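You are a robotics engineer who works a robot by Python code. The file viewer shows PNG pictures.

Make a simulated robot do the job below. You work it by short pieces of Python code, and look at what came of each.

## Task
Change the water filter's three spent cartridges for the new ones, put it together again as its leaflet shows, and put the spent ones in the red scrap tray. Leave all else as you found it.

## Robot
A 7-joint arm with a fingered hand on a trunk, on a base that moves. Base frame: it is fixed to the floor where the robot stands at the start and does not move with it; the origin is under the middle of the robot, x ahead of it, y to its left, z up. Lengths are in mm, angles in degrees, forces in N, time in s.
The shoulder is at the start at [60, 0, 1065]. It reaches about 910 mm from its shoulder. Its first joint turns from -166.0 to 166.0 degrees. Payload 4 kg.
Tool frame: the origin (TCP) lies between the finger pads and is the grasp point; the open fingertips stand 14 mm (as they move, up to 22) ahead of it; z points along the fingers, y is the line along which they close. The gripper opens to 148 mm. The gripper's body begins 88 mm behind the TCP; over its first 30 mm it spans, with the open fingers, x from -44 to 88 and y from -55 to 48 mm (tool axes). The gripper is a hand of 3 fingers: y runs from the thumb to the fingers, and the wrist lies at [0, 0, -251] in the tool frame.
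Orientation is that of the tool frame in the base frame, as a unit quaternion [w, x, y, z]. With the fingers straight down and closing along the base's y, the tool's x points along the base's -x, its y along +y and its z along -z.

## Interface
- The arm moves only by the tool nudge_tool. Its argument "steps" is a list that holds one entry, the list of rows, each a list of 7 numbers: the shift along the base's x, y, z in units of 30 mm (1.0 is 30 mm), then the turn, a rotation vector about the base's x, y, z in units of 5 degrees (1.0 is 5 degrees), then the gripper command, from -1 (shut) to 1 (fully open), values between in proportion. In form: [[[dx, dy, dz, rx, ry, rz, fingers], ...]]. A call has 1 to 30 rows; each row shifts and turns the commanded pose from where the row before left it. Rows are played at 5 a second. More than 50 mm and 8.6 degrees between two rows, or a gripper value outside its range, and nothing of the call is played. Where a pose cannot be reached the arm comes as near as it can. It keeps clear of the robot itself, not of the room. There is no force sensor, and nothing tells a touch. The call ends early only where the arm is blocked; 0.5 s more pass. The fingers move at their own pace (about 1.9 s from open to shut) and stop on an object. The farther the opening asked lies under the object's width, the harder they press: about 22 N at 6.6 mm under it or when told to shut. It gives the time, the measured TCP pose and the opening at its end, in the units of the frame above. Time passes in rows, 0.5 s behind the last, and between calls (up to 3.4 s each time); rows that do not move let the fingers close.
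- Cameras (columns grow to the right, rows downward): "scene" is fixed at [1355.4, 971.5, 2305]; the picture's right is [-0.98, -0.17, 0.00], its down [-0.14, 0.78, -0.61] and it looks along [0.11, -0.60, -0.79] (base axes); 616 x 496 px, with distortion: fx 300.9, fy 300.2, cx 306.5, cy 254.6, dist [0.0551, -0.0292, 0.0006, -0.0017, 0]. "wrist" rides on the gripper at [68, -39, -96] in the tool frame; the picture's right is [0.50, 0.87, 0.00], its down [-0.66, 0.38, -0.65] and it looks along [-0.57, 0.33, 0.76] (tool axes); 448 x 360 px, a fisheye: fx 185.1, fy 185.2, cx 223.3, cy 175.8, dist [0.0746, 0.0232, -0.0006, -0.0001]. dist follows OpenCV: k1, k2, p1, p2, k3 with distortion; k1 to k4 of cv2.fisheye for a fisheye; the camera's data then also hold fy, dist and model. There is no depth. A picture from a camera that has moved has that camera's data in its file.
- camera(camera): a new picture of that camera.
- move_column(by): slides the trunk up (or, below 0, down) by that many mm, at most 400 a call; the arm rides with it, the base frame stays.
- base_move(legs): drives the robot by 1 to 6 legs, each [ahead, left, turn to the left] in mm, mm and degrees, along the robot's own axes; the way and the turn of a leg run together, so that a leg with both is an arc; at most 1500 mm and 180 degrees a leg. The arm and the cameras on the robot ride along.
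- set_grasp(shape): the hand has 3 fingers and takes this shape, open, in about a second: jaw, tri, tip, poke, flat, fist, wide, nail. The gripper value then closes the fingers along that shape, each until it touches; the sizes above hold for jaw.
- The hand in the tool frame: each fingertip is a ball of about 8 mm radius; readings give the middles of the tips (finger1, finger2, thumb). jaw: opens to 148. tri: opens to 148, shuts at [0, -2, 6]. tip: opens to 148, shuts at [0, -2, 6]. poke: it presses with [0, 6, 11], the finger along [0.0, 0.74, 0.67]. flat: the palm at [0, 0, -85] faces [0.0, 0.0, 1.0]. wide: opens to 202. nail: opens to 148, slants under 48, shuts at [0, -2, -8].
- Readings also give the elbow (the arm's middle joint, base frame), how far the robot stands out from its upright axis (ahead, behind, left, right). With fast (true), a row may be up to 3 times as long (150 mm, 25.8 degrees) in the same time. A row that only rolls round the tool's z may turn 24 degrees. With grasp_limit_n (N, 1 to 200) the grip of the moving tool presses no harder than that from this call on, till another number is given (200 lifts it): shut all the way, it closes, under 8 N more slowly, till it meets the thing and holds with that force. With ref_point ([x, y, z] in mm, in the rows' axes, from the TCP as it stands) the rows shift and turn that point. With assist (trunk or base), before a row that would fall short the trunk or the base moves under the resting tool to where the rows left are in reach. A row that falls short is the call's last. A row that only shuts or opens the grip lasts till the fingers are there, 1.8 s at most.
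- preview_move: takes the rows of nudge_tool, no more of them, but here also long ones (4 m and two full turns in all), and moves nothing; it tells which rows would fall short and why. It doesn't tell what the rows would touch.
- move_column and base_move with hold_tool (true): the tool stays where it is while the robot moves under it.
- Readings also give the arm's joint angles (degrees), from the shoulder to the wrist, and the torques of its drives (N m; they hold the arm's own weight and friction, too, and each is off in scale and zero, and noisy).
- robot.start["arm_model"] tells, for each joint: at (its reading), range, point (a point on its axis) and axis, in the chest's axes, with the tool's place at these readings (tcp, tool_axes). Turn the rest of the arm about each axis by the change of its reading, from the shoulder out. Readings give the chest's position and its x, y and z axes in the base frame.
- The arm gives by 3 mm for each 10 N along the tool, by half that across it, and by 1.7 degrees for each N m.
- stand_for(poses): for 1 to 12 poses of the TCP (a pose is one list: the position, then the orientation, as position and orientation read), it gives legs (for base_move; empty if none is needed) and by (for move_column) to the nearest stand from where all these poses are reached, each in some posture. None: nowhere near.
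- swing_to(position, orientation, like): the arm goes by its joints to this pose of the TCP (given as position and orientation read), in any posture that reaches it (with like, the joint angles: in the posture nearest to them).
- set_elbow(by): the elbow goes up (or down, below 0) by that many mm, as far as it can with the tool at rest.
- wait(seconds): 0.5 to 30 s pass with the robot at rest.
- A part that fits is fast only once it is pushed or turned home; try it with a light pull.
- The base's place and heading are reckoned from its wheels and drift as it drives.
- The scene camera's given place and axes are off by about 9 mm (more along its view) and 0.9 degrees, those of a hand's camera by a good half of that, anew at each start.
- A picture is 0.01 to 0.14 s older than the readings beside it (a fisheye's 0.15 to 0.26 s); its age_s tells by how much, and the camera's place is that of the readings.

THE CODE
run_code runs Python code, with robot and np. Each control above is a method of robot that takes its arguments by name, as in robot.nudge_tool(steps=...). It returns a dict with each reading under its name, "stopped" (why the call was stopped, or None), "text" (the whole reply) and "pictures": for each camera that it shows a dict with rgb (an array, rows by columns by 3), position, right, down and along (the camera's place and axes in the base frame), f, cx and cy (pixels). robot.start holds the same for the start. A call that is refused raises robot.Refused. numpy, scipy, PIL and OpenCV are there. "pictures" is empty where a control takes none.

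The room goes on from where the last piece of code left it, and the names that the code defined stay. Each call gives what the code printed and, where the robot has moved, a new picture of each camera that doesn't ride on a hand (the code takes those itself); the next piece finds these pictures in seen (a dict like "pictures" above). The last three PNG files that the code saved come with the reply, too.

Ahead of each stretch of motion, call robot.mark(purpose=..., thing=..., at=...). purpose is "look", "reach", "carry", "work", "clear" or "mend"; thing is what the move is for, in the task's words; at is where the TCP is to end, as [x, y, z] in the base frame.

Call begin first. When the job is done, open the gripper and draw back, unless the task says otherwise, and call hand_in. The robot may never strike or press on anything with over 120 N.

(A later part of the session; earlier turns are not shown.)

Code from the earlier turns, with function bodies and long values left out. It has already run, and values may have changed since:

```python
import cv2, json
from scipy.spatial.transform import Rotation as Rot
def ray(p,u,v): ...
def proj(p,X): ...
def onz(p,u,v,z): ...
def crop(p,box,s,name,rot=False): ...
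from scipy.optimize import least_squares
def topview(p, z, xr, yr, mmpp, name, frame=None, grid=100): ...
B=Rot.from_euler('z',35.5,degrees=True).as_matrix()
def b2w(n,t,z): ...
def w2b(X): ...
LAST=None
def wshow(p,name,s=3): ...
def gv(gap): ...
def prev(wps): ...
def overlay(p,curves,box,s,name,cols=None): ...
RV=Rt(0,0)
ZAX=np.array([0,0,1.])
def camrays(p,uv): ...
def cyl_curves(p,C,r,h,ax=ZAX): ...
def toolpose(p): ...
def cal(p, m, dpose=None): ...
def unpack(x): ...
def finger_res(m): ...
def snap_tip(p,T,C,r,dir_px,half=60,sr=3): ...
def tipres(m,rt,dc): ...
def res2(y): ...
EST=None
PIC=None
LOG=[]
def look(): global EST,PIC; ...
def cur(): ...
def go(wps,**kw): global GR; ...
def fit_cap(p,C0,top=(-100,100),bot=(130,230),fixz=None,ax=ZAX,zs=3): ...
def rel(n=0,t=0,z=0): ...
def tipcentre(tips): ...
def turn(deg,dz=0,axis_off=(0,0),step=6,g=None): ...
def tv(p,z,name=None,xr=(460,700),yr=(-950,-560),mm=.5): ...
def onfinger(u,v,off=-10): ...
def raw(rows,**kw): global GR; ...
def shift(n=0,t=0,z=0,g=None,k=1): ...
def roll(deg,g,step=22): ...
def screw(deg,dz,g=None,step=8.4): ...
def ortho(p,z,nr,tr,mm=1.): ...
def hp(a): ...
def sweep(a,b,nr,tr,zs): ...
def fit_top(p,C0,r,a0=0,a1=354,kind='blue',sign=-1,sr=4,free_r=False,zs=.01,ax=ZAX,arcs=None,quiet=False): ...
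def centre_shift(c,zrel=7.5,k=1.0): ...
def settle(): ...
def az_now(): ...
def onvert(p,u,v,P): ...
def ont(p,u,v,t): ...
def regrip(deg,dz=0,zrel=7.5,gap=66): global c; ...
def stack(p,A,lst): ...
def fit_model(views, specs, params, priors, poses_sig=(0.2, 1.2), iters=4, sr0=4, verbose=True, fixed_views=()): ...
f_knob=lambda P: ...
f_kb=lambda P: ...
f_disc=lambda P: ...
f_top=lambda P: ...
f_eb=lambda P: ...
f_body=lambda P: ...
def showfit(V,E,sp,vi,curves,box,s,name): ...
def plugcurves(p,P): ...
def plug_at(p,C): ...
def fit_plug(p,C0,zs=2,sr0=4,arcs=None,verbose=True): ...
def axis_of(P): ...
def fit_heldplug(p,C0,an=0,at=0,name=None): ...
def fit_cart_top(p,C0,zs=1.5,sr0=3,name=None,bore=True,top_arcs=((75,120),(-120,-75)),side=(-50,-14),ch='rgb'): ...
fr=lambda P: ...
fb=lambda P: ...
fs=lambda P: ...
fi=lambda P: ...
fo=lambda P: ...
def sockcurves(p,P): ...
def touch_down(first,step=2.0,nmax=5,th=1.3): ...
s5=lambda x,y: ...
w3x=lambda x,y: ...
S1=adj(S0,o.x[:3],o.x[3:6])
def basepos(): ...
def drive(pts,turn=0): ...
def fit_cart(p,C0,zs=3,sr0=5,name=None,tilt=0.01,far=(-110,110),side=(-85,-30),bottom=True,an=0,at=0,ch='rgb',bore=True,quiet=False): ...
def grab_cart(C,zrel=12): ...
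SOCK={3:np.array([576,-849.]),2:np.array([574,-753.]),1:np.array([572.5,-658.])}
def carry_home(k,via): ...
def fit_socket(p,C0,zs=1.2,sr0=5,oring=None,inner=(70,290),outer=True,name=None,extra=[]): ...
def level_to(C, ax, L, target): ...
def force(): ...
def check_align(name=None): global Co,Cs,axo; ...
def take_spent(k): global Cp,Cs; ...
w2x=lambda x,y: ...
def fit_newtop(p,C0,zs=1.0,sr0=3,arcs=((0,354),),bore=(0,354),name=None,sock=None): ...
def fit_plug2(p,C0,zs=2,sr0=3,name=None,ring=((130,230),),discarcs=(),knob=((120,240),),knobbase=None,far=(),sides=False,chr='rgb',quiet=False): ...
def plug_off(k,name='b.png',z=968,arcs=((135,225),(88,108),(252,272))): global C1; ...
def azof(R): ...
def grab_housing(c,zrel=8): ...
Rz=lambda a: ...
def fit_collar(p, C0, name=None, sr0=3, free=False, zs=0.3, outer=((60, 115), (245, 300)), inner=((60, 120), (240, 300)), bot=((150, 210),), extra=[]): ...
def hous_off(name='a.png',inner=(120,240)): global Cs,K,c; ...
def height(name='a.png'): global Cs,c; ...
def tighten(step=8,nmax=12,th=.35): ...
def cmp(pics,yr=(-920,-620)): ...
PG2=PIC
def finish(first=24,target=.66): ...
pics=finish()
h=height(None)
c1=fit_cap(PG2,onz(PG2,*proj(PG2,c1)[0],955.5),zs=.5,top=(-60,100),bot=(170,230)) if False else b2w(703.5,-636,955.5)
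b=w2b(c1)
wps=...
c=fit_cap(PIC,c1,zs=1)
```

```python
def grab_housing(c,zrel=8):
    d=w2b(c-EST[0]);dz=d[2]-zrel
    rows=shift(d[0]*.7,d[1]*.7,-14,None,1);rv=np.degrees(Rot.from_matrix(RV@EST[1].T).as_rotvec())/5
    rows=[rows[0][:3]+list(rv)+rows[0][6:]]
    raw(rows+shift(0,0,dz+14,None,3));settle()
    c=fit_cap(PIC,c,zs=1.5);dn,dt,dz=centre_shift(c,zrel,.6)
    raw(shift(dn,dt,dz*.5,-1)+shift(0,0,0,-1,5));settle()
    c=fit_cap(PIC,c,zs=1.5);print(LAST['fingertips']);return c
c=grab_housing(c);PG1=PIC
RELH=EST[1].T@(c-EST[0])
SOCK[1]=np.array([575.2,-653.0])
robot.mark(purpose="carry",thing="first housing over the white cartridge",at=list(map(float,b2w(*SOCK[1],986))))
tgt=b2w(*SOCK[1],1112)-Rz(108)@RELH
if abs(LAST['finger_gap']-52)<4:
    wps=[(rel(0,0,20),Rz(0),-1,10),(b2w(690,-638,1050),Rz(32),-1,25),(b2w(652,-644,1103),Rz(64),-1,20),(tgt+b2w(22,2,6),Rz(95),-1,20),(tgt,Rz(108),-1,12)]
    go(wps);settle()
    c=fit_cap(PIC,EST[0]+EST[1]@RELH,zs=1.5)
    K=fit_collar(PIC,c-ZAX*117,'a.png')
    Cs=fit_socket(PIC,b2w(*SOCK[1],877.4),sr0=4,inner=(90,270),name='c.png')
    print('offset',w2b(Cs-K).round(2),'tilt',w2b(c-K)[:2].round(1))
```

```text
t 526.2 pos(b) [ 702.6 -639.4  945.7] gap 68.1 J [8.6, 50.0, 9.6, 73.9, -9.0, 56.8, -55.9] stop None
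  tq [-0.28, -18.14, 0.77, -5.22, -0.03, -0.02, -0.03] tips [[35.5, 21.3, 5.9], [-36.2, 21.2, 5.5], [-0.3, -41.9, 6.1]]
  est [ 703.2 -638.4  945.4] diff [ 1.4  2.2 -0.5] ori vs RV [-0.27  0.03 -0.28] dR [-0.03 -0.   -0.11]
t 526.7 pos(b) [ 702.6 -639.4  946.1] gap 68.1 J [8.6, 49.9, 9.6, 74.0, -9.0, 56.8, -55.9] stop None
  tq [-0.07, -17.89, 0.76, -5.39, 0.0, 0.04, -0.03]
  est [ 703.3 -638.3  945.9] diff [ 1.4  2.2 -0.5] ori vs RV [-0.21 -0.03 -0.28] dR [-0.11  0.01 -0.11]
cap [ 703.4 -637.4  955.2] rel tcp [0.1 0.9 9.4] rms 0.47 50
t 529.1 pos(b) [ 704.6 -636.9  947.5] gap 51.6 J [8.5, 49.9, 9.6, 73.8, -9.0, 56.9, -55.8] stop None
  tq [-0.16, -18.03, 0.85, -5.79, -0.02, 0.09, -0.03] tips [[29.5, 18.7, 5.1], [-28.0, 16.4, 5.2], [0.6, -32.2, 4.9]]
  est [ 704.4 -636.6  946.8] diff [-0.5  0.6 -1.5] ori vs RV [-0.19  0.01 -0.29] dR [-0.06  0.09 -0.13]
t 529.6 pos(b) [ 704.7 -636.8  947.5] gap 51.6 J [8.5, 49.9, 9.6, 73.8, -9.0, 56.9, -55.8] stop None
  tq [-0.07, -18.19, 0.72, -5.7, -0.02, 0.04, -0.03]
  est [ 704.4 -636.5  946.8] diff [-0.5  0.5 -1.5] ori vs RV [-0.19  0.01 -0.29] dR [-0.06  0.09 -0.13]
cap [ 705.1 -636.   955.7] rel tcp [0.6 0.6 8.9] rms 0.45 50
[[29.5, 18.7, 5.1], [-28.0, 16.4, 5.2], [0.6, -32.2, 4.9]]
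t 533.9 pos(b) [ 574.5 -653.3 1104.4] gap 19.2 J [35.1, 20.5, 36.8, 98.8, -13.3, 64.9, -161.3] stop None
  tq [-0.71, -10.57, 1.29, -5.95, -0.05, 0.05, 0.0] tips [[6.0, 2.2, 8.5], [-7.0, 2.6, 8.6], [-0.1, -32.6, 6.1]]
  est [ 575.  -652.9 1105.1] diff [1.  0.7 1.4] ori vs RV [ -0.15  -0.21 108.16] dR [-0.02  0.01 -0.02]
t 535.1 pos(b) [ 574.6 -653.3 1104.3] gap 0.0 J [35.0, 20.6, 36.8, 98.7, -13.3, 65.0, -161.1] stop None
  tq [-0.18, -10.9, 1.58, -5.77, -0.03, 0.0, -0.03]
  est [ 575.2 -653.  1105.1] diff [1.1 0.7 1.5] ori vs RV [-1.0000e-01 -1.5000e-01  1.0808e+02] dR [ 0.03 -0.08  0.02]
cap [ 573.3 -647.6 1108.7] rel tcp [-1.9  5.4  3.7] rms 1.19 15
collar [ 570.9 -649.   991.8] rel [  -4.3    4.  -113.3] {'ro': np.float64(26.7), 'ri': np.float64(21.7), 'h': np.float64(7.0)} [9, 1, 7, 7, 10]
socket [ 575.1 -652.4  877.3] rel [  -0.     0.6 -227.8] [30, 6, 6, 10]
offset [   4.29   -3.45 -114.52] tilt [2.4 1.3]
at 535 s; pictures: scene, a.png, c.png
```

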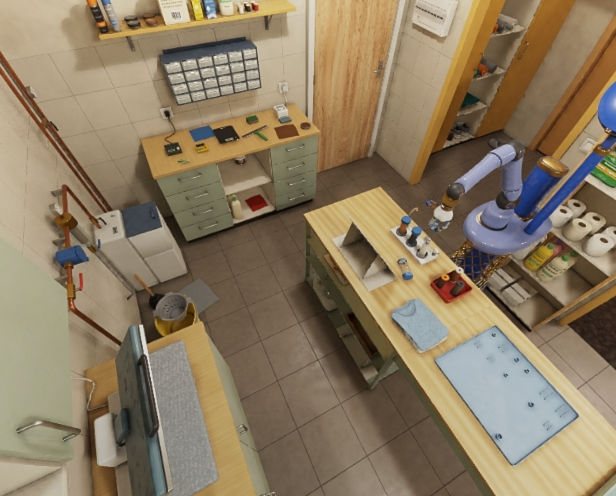

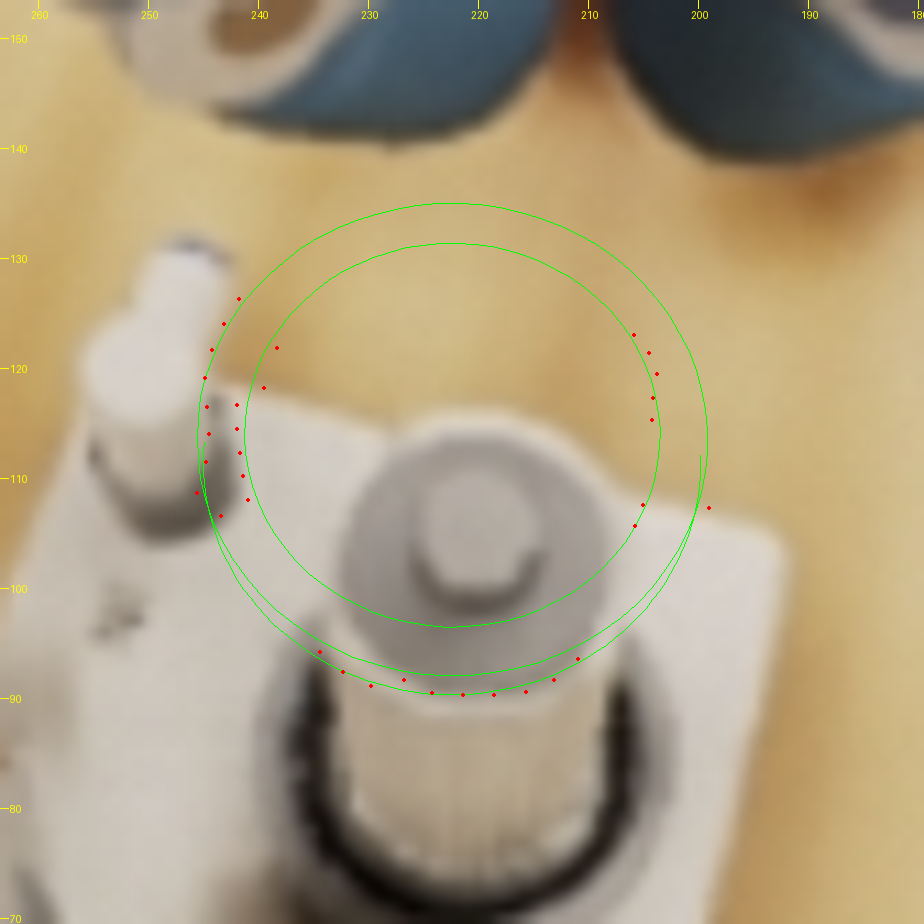

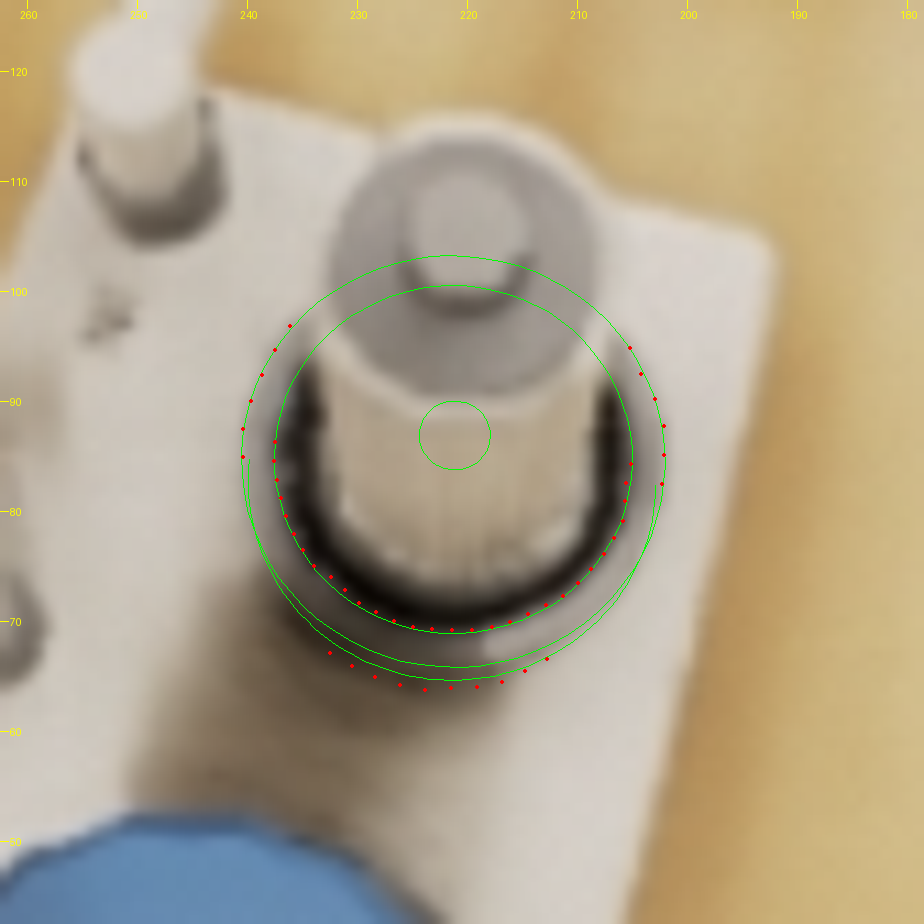

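```python
s=dict(S1);s['rgb']=seen['scene']['rgb']
crop(s,(350,190,490,320),7,'a.png');wshow(PIC,'b.png',3)
look();wshow(PIC,'c.png',3);print(LAST['text'])
```

```text
est [ 575.2 -653.  1105.1] diff [1.1 0.7 1.5] ori vs RV [-1.0000e-01 -1.5000e-01  1.0808e+02] dR [ 0.03 -0.08  0.02]
time: 535.1
position: [847.2, -198.2, 1104.3]
orientation: [-0.001, 0.837, -0.548, 0.0]
finger_gap: 0.0
shape: jaw
fingertips: [[6.0, 2.2, 8.5], [-7.0, 2.6, 8.6], [-0.7, -12.3, 6.6]]
joint angles: [35.0, 20.6, 36.8, 98.7, -13.3, 65.0, -161.1]
joint torques: [-0.18, -10.9, 1.58, -5.77, -0.03, 0.0, -0.03]
elbow: [613.1, -400.0, 1458.7]
trunk travel left (down, up): [-590.0, 0.0]
robot x, y, heading: [421.2, -463.6, 36.9]
stands out: [559.0, 324.0, 325.0, 301.0]
chest position: [420.9, -463.5, 1155.2]
chest axes: [[0.8005, 0.5993, -0.0001], [-0.5993, 0.8005, 0.0], [0.0, 0.0001, 1.0]]
at 535 s; pictures: a.png, b.png, c.png
```

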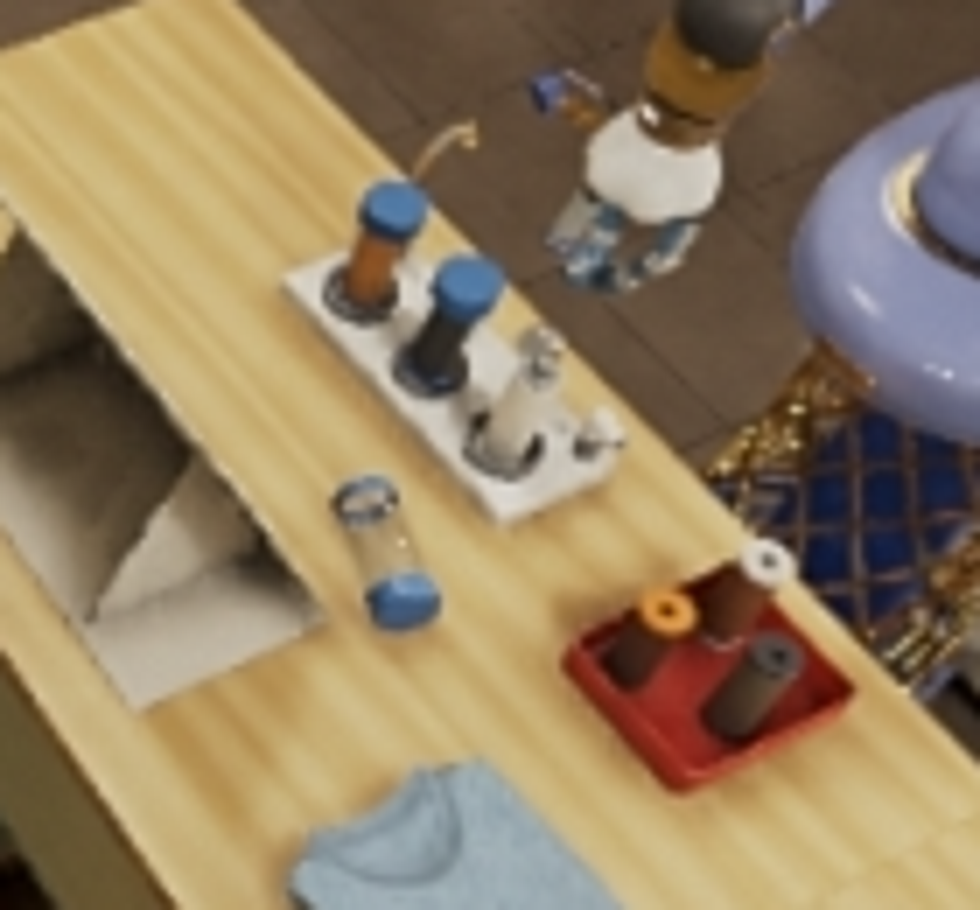

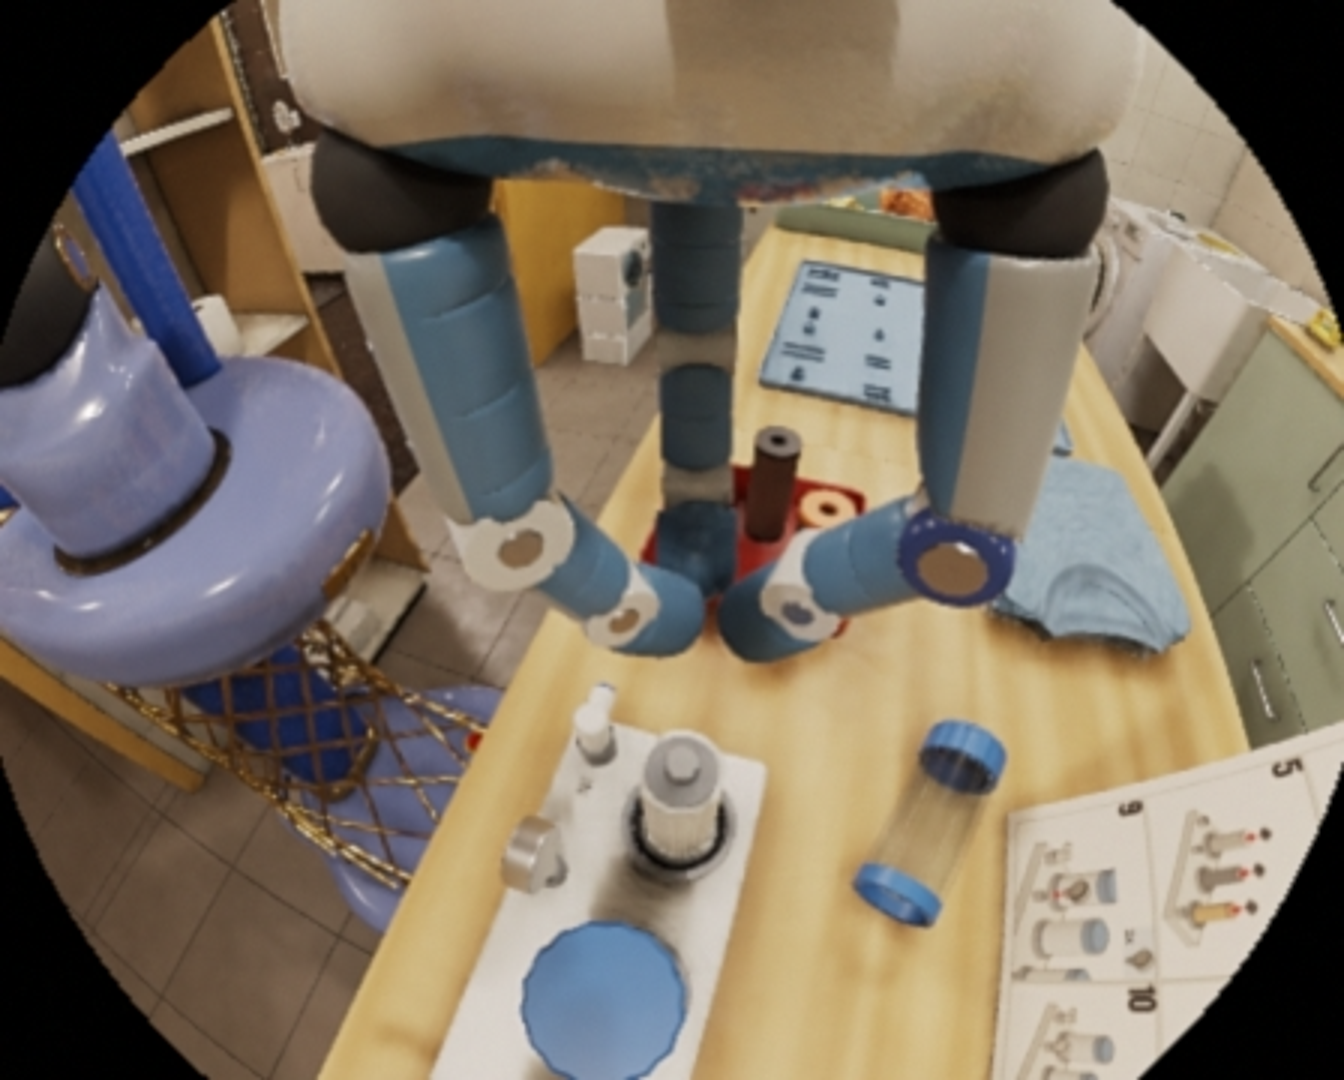

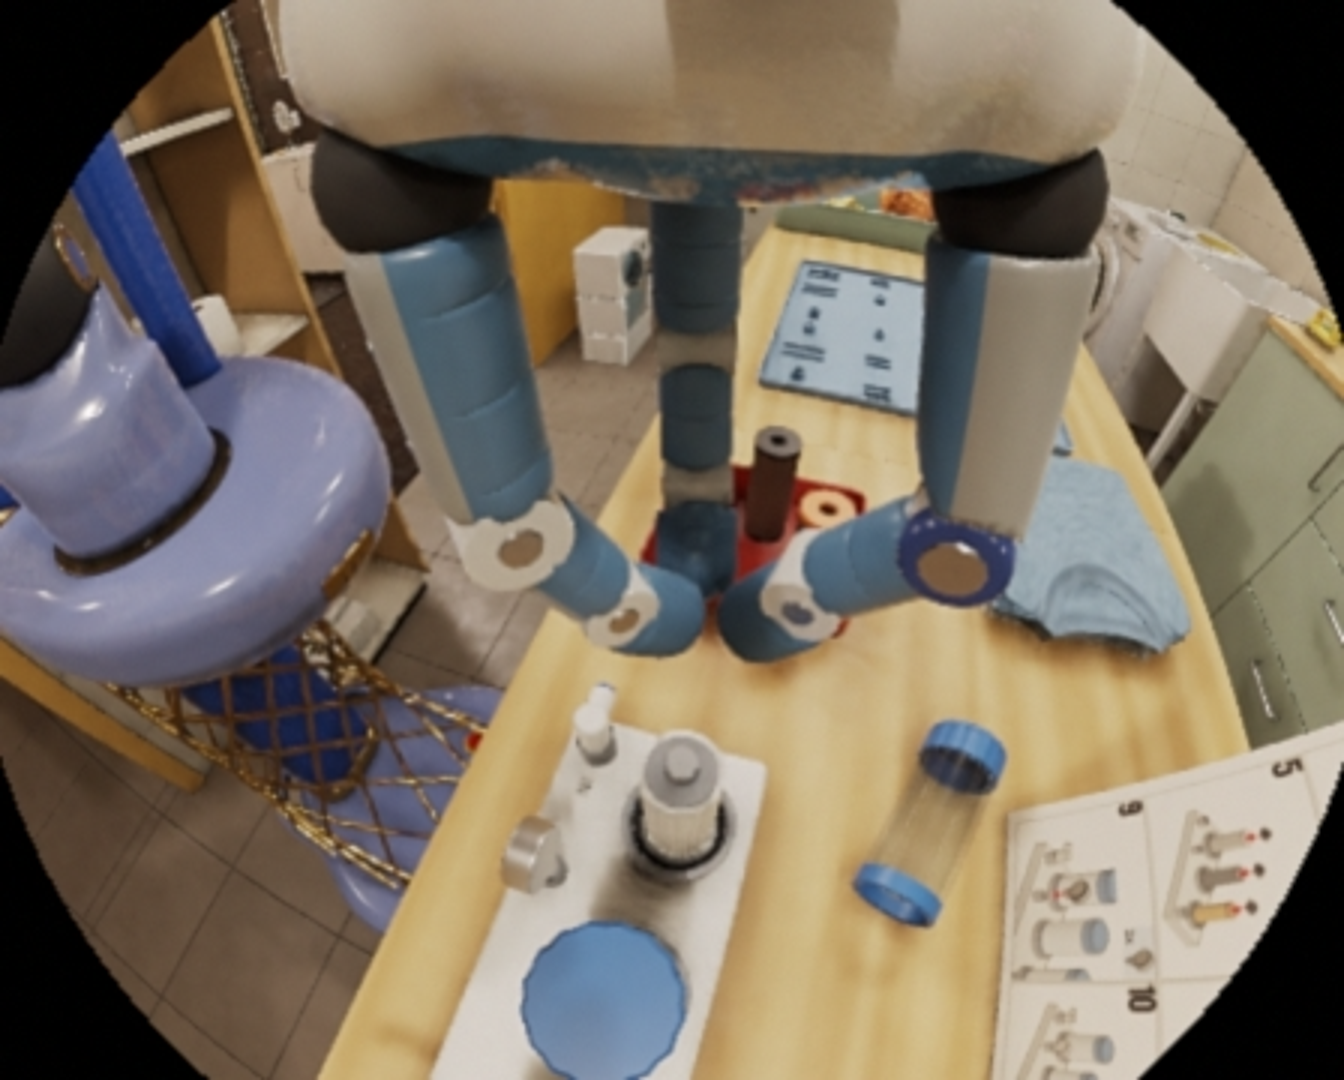

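```python
PD0=PIC
s['rgb']=robot.camera(camera='scene')['pictures']['scene']['rgb']
topview(s,838.5,(380,1080),(-1200,0),1.0,'a.png',B,100)
topview(PIC,865,(560,860),(-800,-480),.35,'b.png',B,50)
topview(PIC,838.5,(400,1000),(-850,-150),.7,'c.png',B,50)
```

```text
at 535 s; pictures: a.png, b.png, c.png
```

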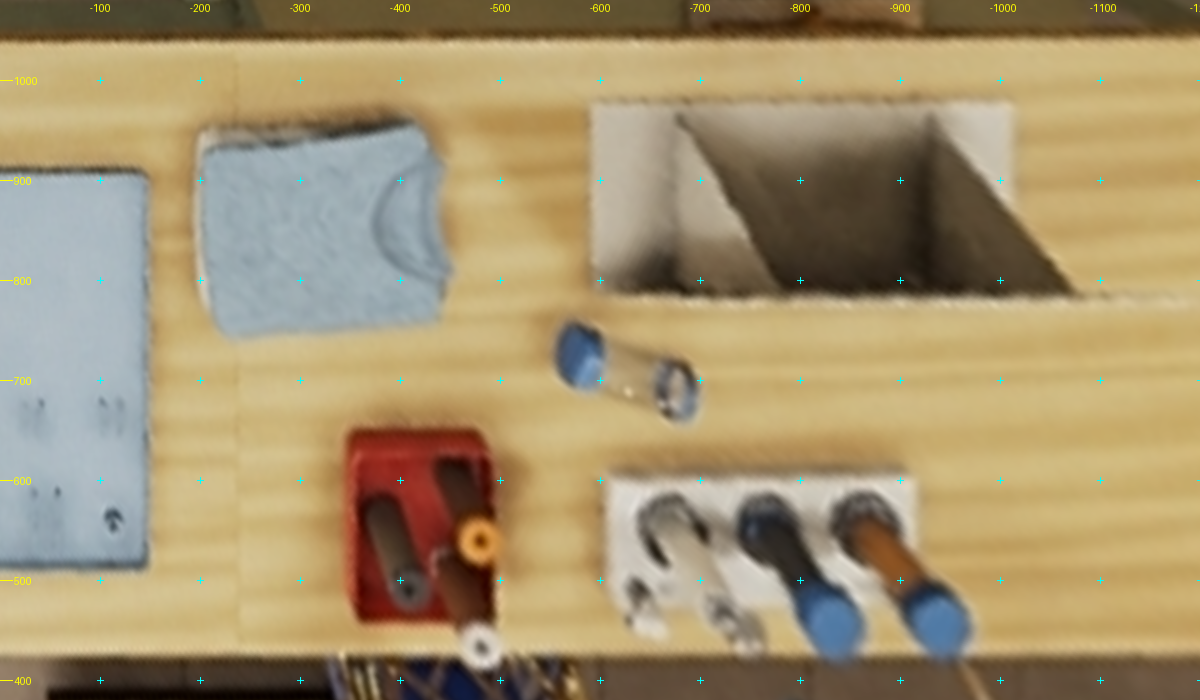

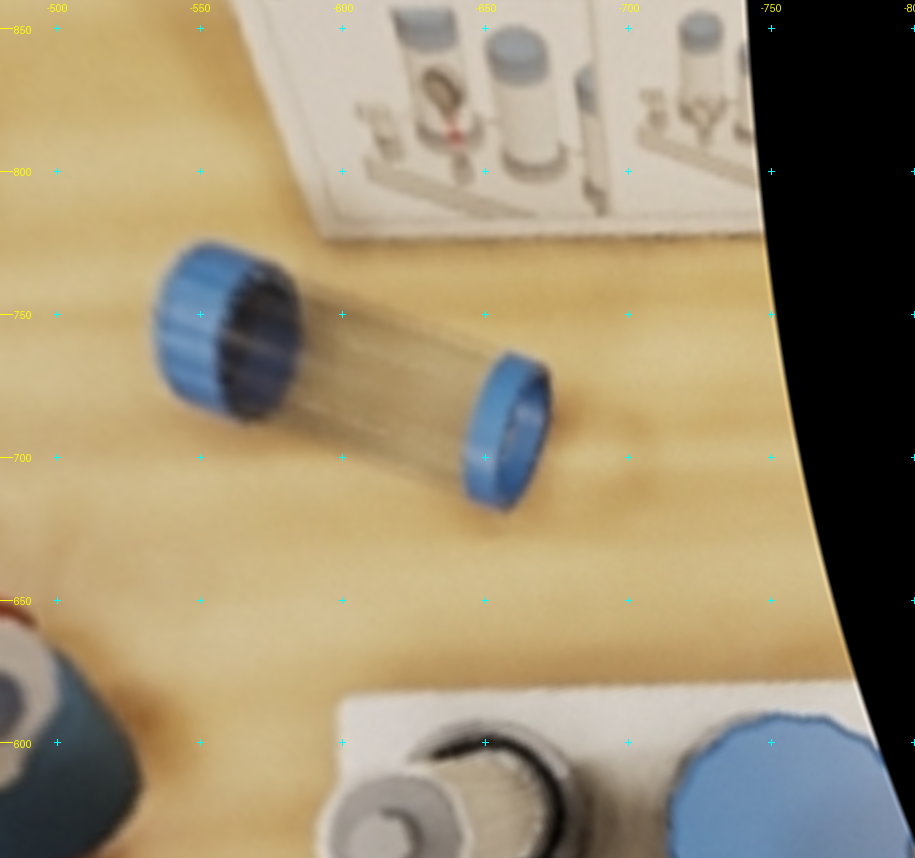

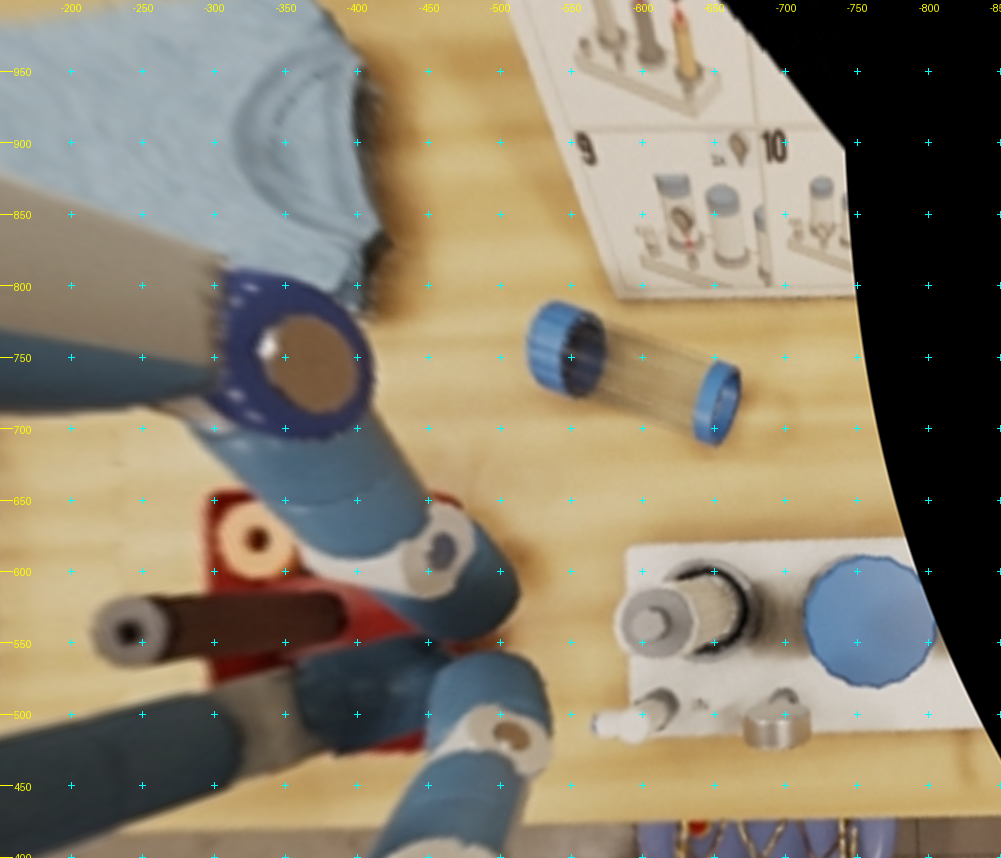

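```python
def knuck(p,xy,ang,off):
    o,d=ray(p,*w2x(*xy));o=p['R'].T@(o-p['tcp']);d=p['R'].T@d
    e=np.array([np.cos(np.radians(ang)),np.sin(np.radians(ang)),0]);nn=np.array([-e[1],e[0],0]);nn*=np.sign(nn@o)
    X=o+d*(off-o@nn)/(d@nn);return round(float(X@e),1),round(float(X[2]),1)
ph=[p for p in LOG if abs(w2b(p['tcp'])[0]-703.5)<1 and abs(w2b(p['tcp'])[2]-994.4)<1][-1]
print(ph['tips'])
for nm,xy in (('knuckle',(229,389)),('distal joint',(305,454))): print(nm,knuck(ph,xy,30,9.5),knuck(ph,xy,30,8))
print('thumb',knuck(ph,(716,386),-90,9.5),knuck(ph,(604,434),-90,8))
print('base',knuck(ph,(268,122),30,0))
print('knuckle rim',knuck(ph,(188,389),30,9.5),knuck(ph,(229,419),30,9.5))
print('gap 28',knuck(LOG[221],(283,382),30,9.5),knuck(LOG[221],(363,433),30,8))
# lying housing
def lying(C,u): return dict(cap=C+u*117,capb=C+u*95,col=C+u*11,colb=C)
def ring(p,C,r,u):
    e1=np.cross(u,ZAX);e1/=np.linalg.norm(e1);e2=np.cross(e1,u);a=np.radians(np.arange(0,361,8))
    return proj(p,C+r*(np.outer(np.cos(a),e1)+np.outer(np.sin(a),e2)))
def lying_curves(p,C,u,rt=24):
    out=[ring(p,C+u*s_,r_,u) for s_,r_ in ((117,26.8),(95,26.8),(11,26.3),(0,26.3))]
    m=C+u*50;w=np.cross(u,m-np.array(p['position']));w/=np.linalg.norm(w)
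    return out+[proj(p,np.array([C+u*s_+sg*rt*w for s_ in np.linspace(11,95,8)])) for sg in(1,-1)]
CL=b2w(707.5,-660,865);UL=b2w(745,-548,865)-CL;UL/=np.linalg.norm(UL)
overlay(PD0,lying_curves(PD0,CL,UL),(100,40,180,130),11,'a.png')
```

```text
[[ 35.5  21.3   5.9]
 [-36.2  21.2   5.5]
 [ -0.3 -41.9   6.1]]
knuckle (60.1, -43.0) (60.5, -41.6)
distal joint (53.7, -11.5) (54.0, -9.2)
thumb (61.7, -44.9) (47.1, -13.9)
base (37.5, -84.4)
knuckle rim (66.8, -47.1) (63.8, -35.1)
gap 28 (49.9, -39.0) (37.2, -7.1)
at 535 s; pictures: a.png
```

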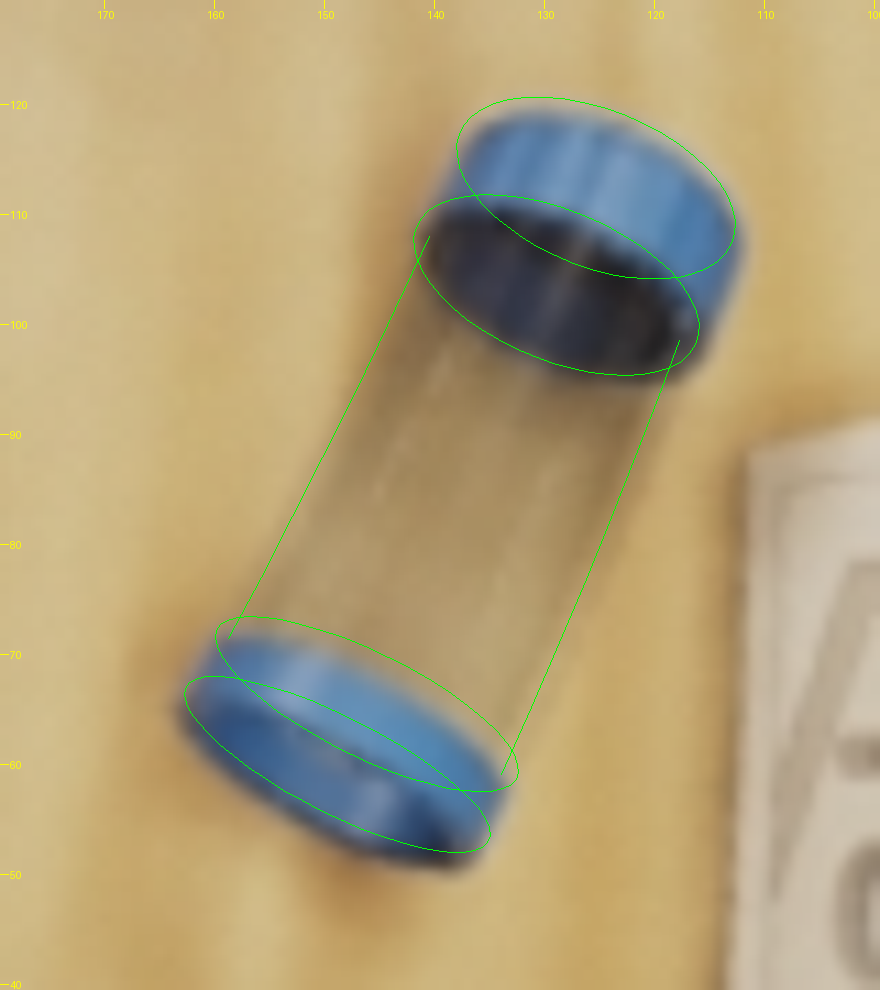

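```python
from scipy.spatial import ConvexHull
from scipy.ndimage import map_coordinates
def hull_pts(p,C,u,s0,s1,r,nn=50):
    q=np.r_[ring(p,C+u*s0,r,u),ring(p,C+u*s1,r,u)];h=q[ConvexHull(q).vertices];h=np.r_[h,h[:1]]
    L=np.r_[0,np.cumsum(np.linalg.norm(np.diff(h,axis=0),axis=1))];x=np.linspace(0,L[-1],nn,endpoint=False)
    f=lambda x:np.c_[np.interp(x%L[-1],L,h[:,0]),np.interp(x%L[-1],L,h[:,1])]
    P=f(x);T=f(x+.7)-f(x-.7);T/=np.linalg.norm(T,axis=1)[:,None];return P,np.c_[T[:,1],-T[:,0]],h
def sdist(h,X):
    hh=h.astype(np.float32).reshape(-1,1,2);return np.array([cv2.pointPolygonTest(hh,(float(a),float(b)),True) for a,b in X])
def fit_lying(p,C,u,name=None,free=False,sr0=5):
    im=p['rgb'].astype(float);sc=(im[...,2]-im[...,0])/(im.sum(2)+30)
    def un(x):
        uu=u+x[3]*np.cross(ZAX,u)*.01+x[4]*ZAX*.01;uu/=np.linalg.norm(uu);return C+u*58+x[:3]-uu*58,uu
    x=np.zeros(5);parts=((95,116,26.6),(0,11,26.3))
    for it in range(4):
        Cc,uu=un(x);E=[];sr=sr0 if it==0 else 2.5
        for pt in parts:
            P,N,h=hull_pts(p,Cc,uu,*pt);ds=np.arange(-sr,sr+.01,.25);Q=P[:,None]+ds[None,:,None]*N[:,None]
            v=map_coordinates(sc,[Q[...,1],Q[...,0]],order=1);g=-np.gradient(v,axis=1);k=g.argmax(1);i=np.arange(len(P))
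            ok=(g[i,k]>.008)&(v[:,-4:].mean(1)<-.08)&(v[:,:4].mean(1)>-.03);E.append(Q[i,k][ok])
        def res(x):
            Cc,uu=un(x);return np.r_[np.concatenate([sdist(hull_pts(p,Cc,uu,*pt)[2],e) for pt,e in zip(parts,E) if len(e)])/.5,x[2]/(3 if free else .1),x[4]/(5 if free else .05)]
        o=least_squares(res,x,loss='soft_l1',diff_step=None,jac=lambda x:np.array([(res(x+e*.05)-res(x-e*.05))/.1 for e in np.eye(5)]).T);x=o.x
    Cc,uu=un(x);print('lying collar end',w2b(Cc).round(1),'u',w2b(uu).round(3),[len(e) for e in E],'rms',np.std(o.fun).round(2))
    if name:
        q=np.concatenate(lying_curves(p,Cc,uu));lo=np.maximum(q.min(0)-15,0).astype(int);hi=(q.max(0)+15).astype(int);sc_=int(1000/max(hi-lo))
        overlay(p,lying_curves(p,Cc,uu)+[e[j:j+1] for e in E for j in range(len(e))],(lo[0],lo[1],hi[0],hi[1]),sc_,name,cols=['lime']*6+['red']*sum(len(e) for e in E))
    return Cc,uu
CL,UL=fit_lying(PD0,CL,UL,'a.png')
TL=np.radians(8)
def side_pose(C,u,down):
    # C: collar end, u: housing axis, down: approach direction (square to u)
    z=down*np.cos(TL)-u*np.sin(TL);x=u*np.cos(TL)+down*np.sin(TL);y=np.cross(z,x);R=np.c_[x,y,z]
    return C+u*68-R@np.array([0,-11.5,4.0]),R
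Pg,Rg=side_pose(CL,UL,-ZAX);print(w2b(Pg),np.linalg.det(Rg),azof(Rg))
SETX=b2w(545,-190,838.5)
for yaw in (0,20,35):
    dd=b2w(np.cos(np.radians(yaw)),np.sin(np.radians(yaw)),0)
    Ps,Rs=side_pose(SETX,ZAX,dd)
    Rm=Rot.from_rotvec(Rot.from_matrix(Rs@Rg.T).as_rotvec()*.5).as_matrix()@Rg
    print(yaw,w2b(Ps),np.degrees(Rot.from_matrix(Rs@Rg.T).magnitude()))
    prev([(b2w(660,-625,1060),Rz(15),None),(Pg+ZAX*70,Rg,None),(Pg,Rg,None),(Pg+ZAX*160,Rg,None),(b2w(640,-380,1070),Rm,None),(Ps+ZAX*90,Rs,None),(Ps,Rs,None)])
```

```text
lying collar end [ 707.  -662.5  865. ] u [0.328 0.945 0.   ] [41, 50] rms 1.32
[ 740.35194332 -601.54163791  868.97076114] 0.9999998918080473 -79.03906587589891
0 [ 541.03892773 -201.5         907.0566924 ] 109.61229203334798
every row is in reach
fingertips at the last pose, as now bent (base frame): [[566.0, 153.0, 911.0], [564.0, 152.0, 898.0], [555.0, 164.0, 906.0]]
20 [ 545.21104126 -202.16123165  907.0566924 ] 100.6035477541688
every row is in reach
fingertips at the last pose, as now bent (base frame): [[568.0, 158.0, 911.0], [567.0, 156.0, 898.0], [554.0, 164.0, 906.0]]
35 [ 548.35140857 -201.69222623  907.0566924 ] 95.41913298603386
every row is in reach
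fingertips at the last pose, as now bent (base frame): [[568.0, 161.0, 911.0], [568.0, 160.0, 898.0], [553.0, 164.0, 905.0]]
at 535 s; pictures: scene, a.png
```

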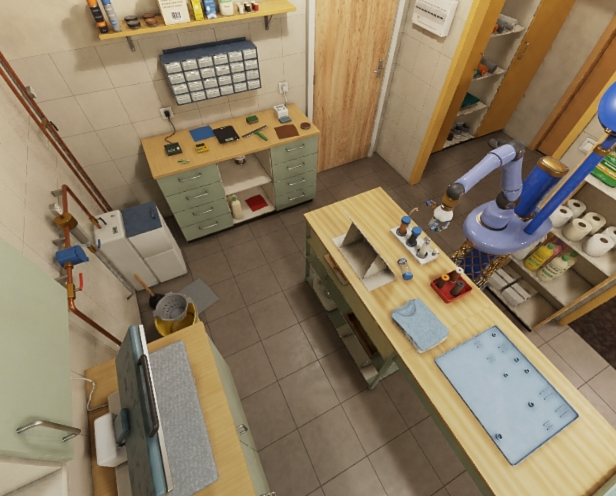

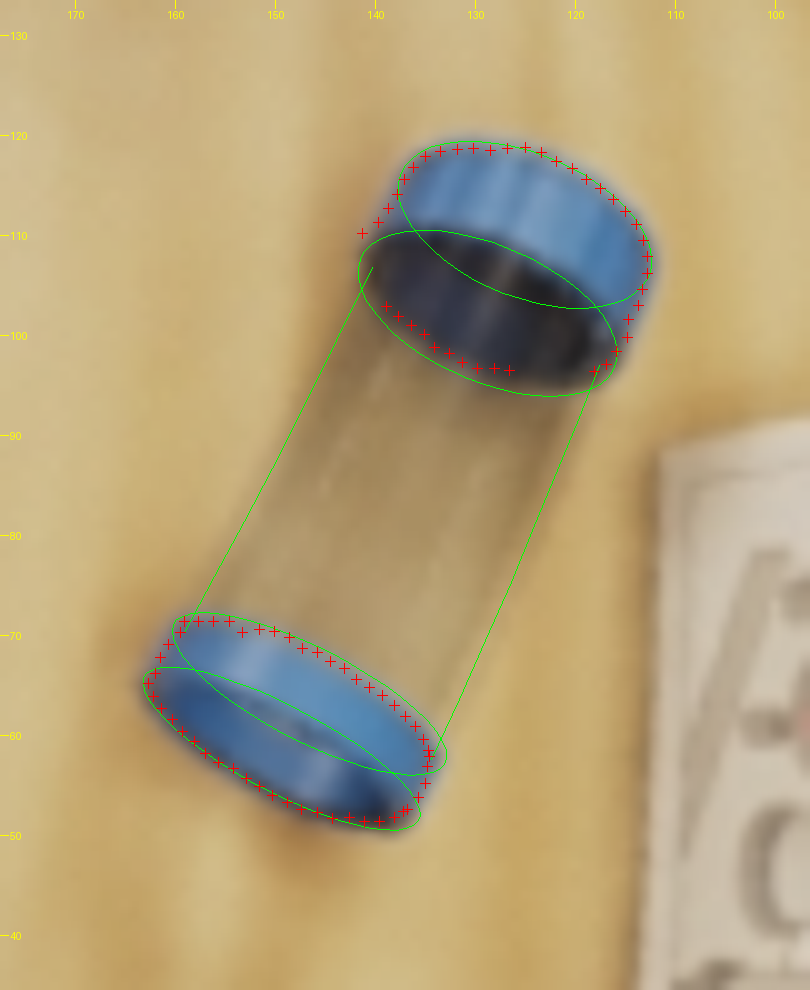

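```python
robot.mark(purpose="mend",thing="first housing, lying on the bench",at=list(map(float,Pg)))
wps=[(b2w(655,-630,1060),Rz(20),gv(108),20,15),(b2w(725,-606,985),Rot.from_rotvec([0,0,np.radians(16)]).as_matrix()@Rg,gv(108),20,15),(Pg+ZAX*65,Rg,gv(108),18,8)]
go(wps,fast=True);settle()
CL,UL=fit_lying(PIC,CL,UL,'a.png');wshow(PIC,'b.png',3)
Pg,Rg=side_pose(CL,UL,-ZAX);print(w2b(Pg-EST[0]),np.degrees(Rot.from_matrix(Rg@EST[1].T).as_rotvec())@B)
```

```text
t 538.6 pos(b) [ 740.9 -601.1  933.5] gap 106.8 J [-7.1, 61.1, -8.0, 54.5, -0.2, 67.8, 23.7] stop None
  tq [0.2, -19.35, -0.81, -5.67, -0.04, 0.03, -0.08] tips [[53.6, 30.4, 5.6], [-54.3, 30.0, 5.4], [0.3, -62.0, 5.8]]
  est [ 740.9 -601.   933.7] diff [0.1 0.2 0.4] ori vs RV [ -8.    -3.08 -79.15] dR [ 0.03  0.18 -0.  ]
t 539.1 pos(b) [ 740.9 -601.2  933.4] gap 106.8 J [-7.1, 61.0, -8.0, 54.5, -0.2, 67.8, 23.6] stop None
  tq [-0.08, -19.6, -0.86, -5.57, -0.11, 0.09, -0.07]
  est [ 740.9 -601.1  933.6] diff [0.1 0.2 0.4] ori vs RV [ -8.03  -3.03 -79.04] dR [0.12 0.08 0.02]
lying collar end [ 706.8 -667.5  865.7] u [0.331 0.944 0.   ] [49, 41] rms 1.67
[ -0.60050334  -5.48868035 -63.91341942] [-0.05635894  0.052803   -0.16751161]
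at 539 s; pictures: scene, a.png, b.png
```

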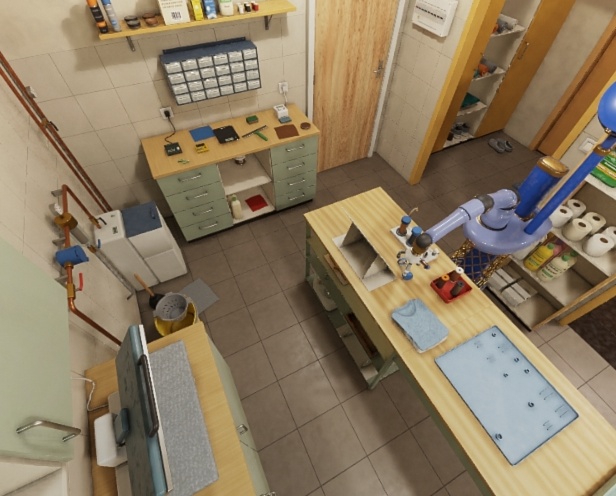

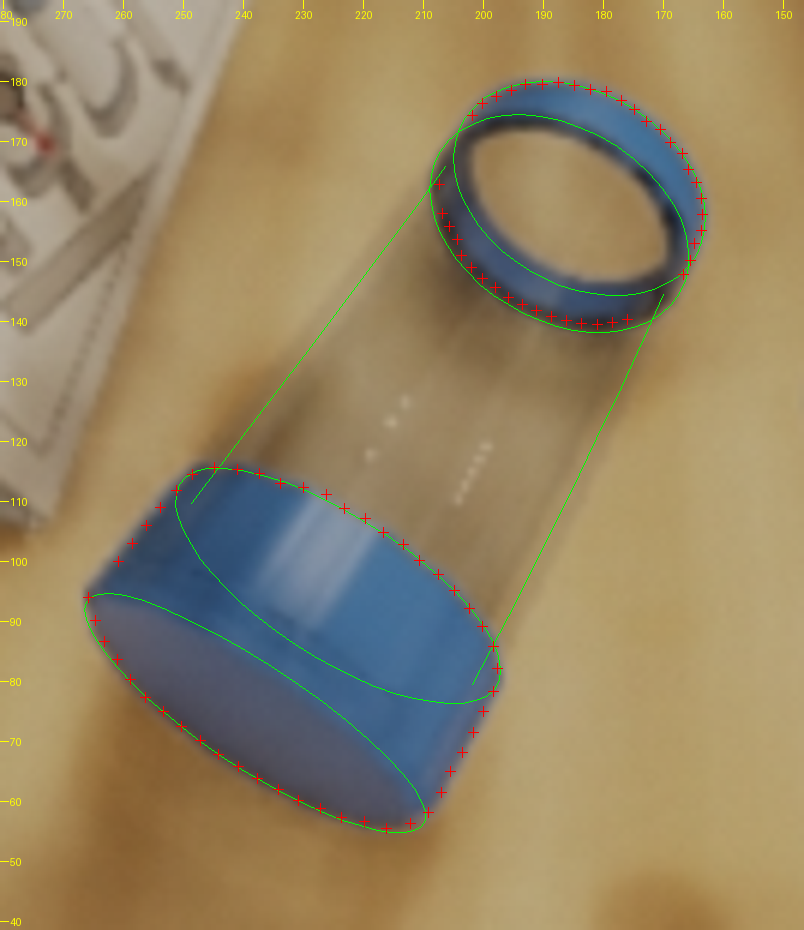

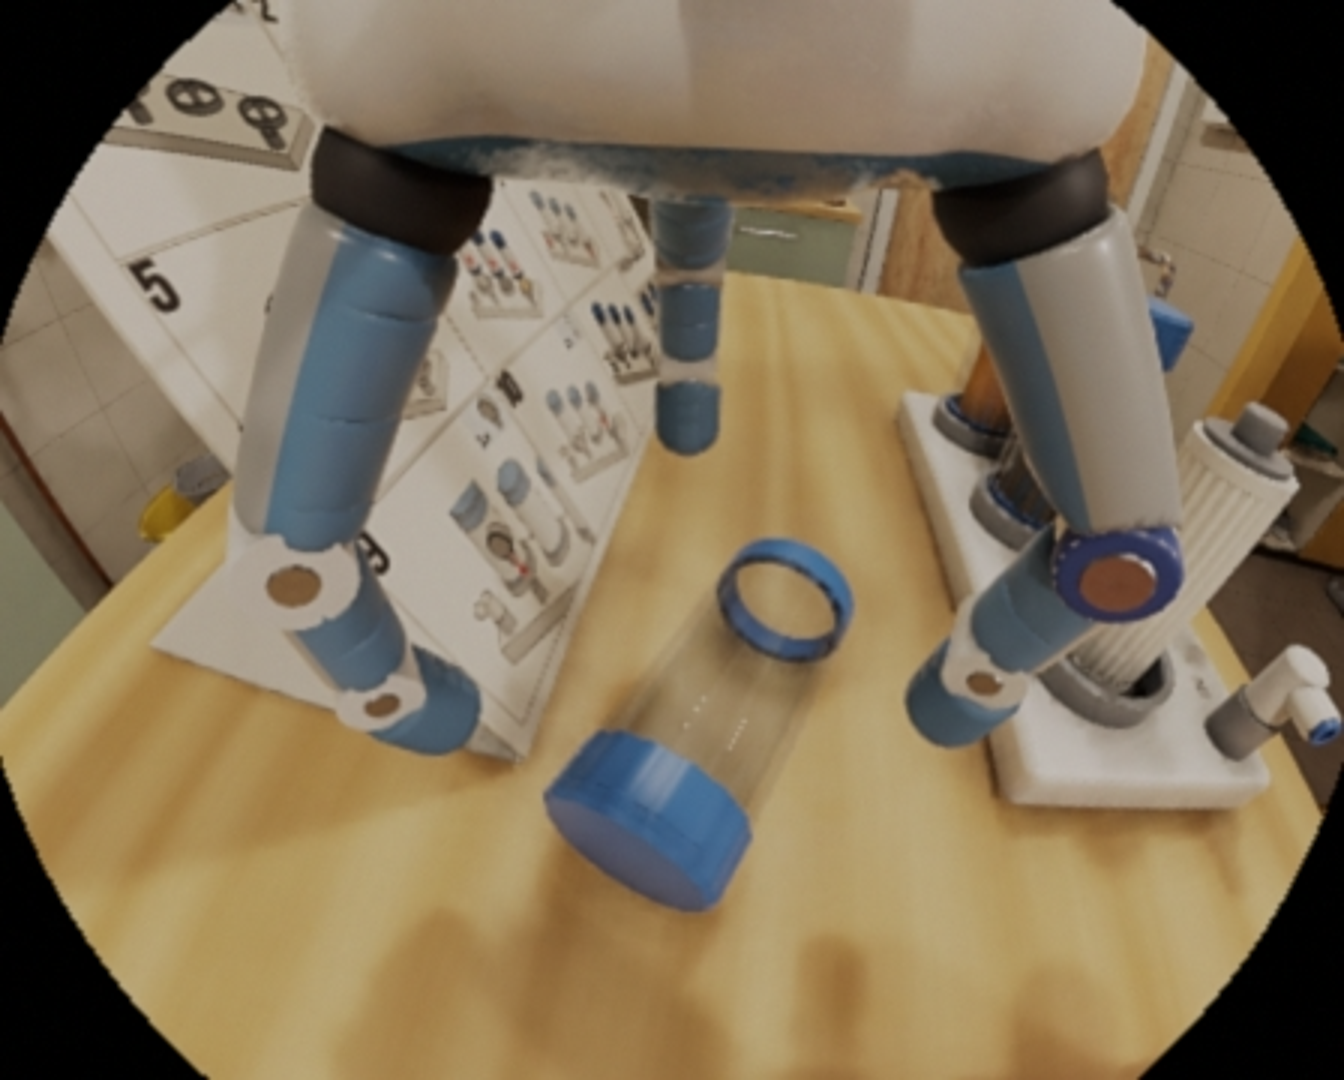

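```python
d=w2b(Pg-EST[0])
raw(shift(d[0],d[1],-18)+shift(0,0,d[2]+18+10,None,3)+shift(0,0,-10,None,2));settle()
CL,UL=fit_lying(PIC,CL,UL,'a.png');wshow(PIC,'b.png',3)
Pg,Rg=side_pose(CL,UL,-ZAX);print('to go (tool)',(EST[1].T@(Pg-EST[0])).round(1),w2b(Pg-EST[0]).round(1),np.degrees(Rot.from_matrix(Rg@EST[1].T).as_rotvec())@B)
```

```text
t 540.8 pos(b) [ 739.4 -607.   870. ] gap 106.8 J [-6.4, 66.9, -7.8, 54.6, -0.1, 61.8, 23.7] stop None
  tq [-0.2, -18.79, -1.03, -5.67, -0.11, 0.02, -0.03] tips [[53.6, 30.4, 5.6], [-54.3, 30.0, 5.4], [0.3, -62.0, 5.8]]
  est [ 739.7 -607.1  870.2] diff [ 0.6 -0.1  0.5] ori vs RV [ -8.01  -3.04 -79.07] dR [ 0.13  0.04 -0.02]
t 541.3 pos(b) [ 739.1 -607.   870.2] gap 106.8 J [-6.4, 66.9, -7.8, 54.6, -0.1, 61.8, 23.7] stop None
  tq [-0.24, -19.68, -1.09, -5.38, -0.09, 0.1, -0.05]
  est [ 740.2 -606.8  869.7] diff [ 2.2  0.4 -0.9] ori vs RV [ -8.    -3.04 -79.07] dR [ 0.15  0.02 -0.03]
lying collar end [ 707.6 -666.2  865.7] u [0.322 0.947 0.001] [33, 25] rms 1.58
to go (tool) [ 1.8 -0.3 -0.2] [ 0.3  1.8 -0.1] [-0.06698547  0.08216583  0.42236049]
at 541 s; pictures: scene, a.png, b.png
```

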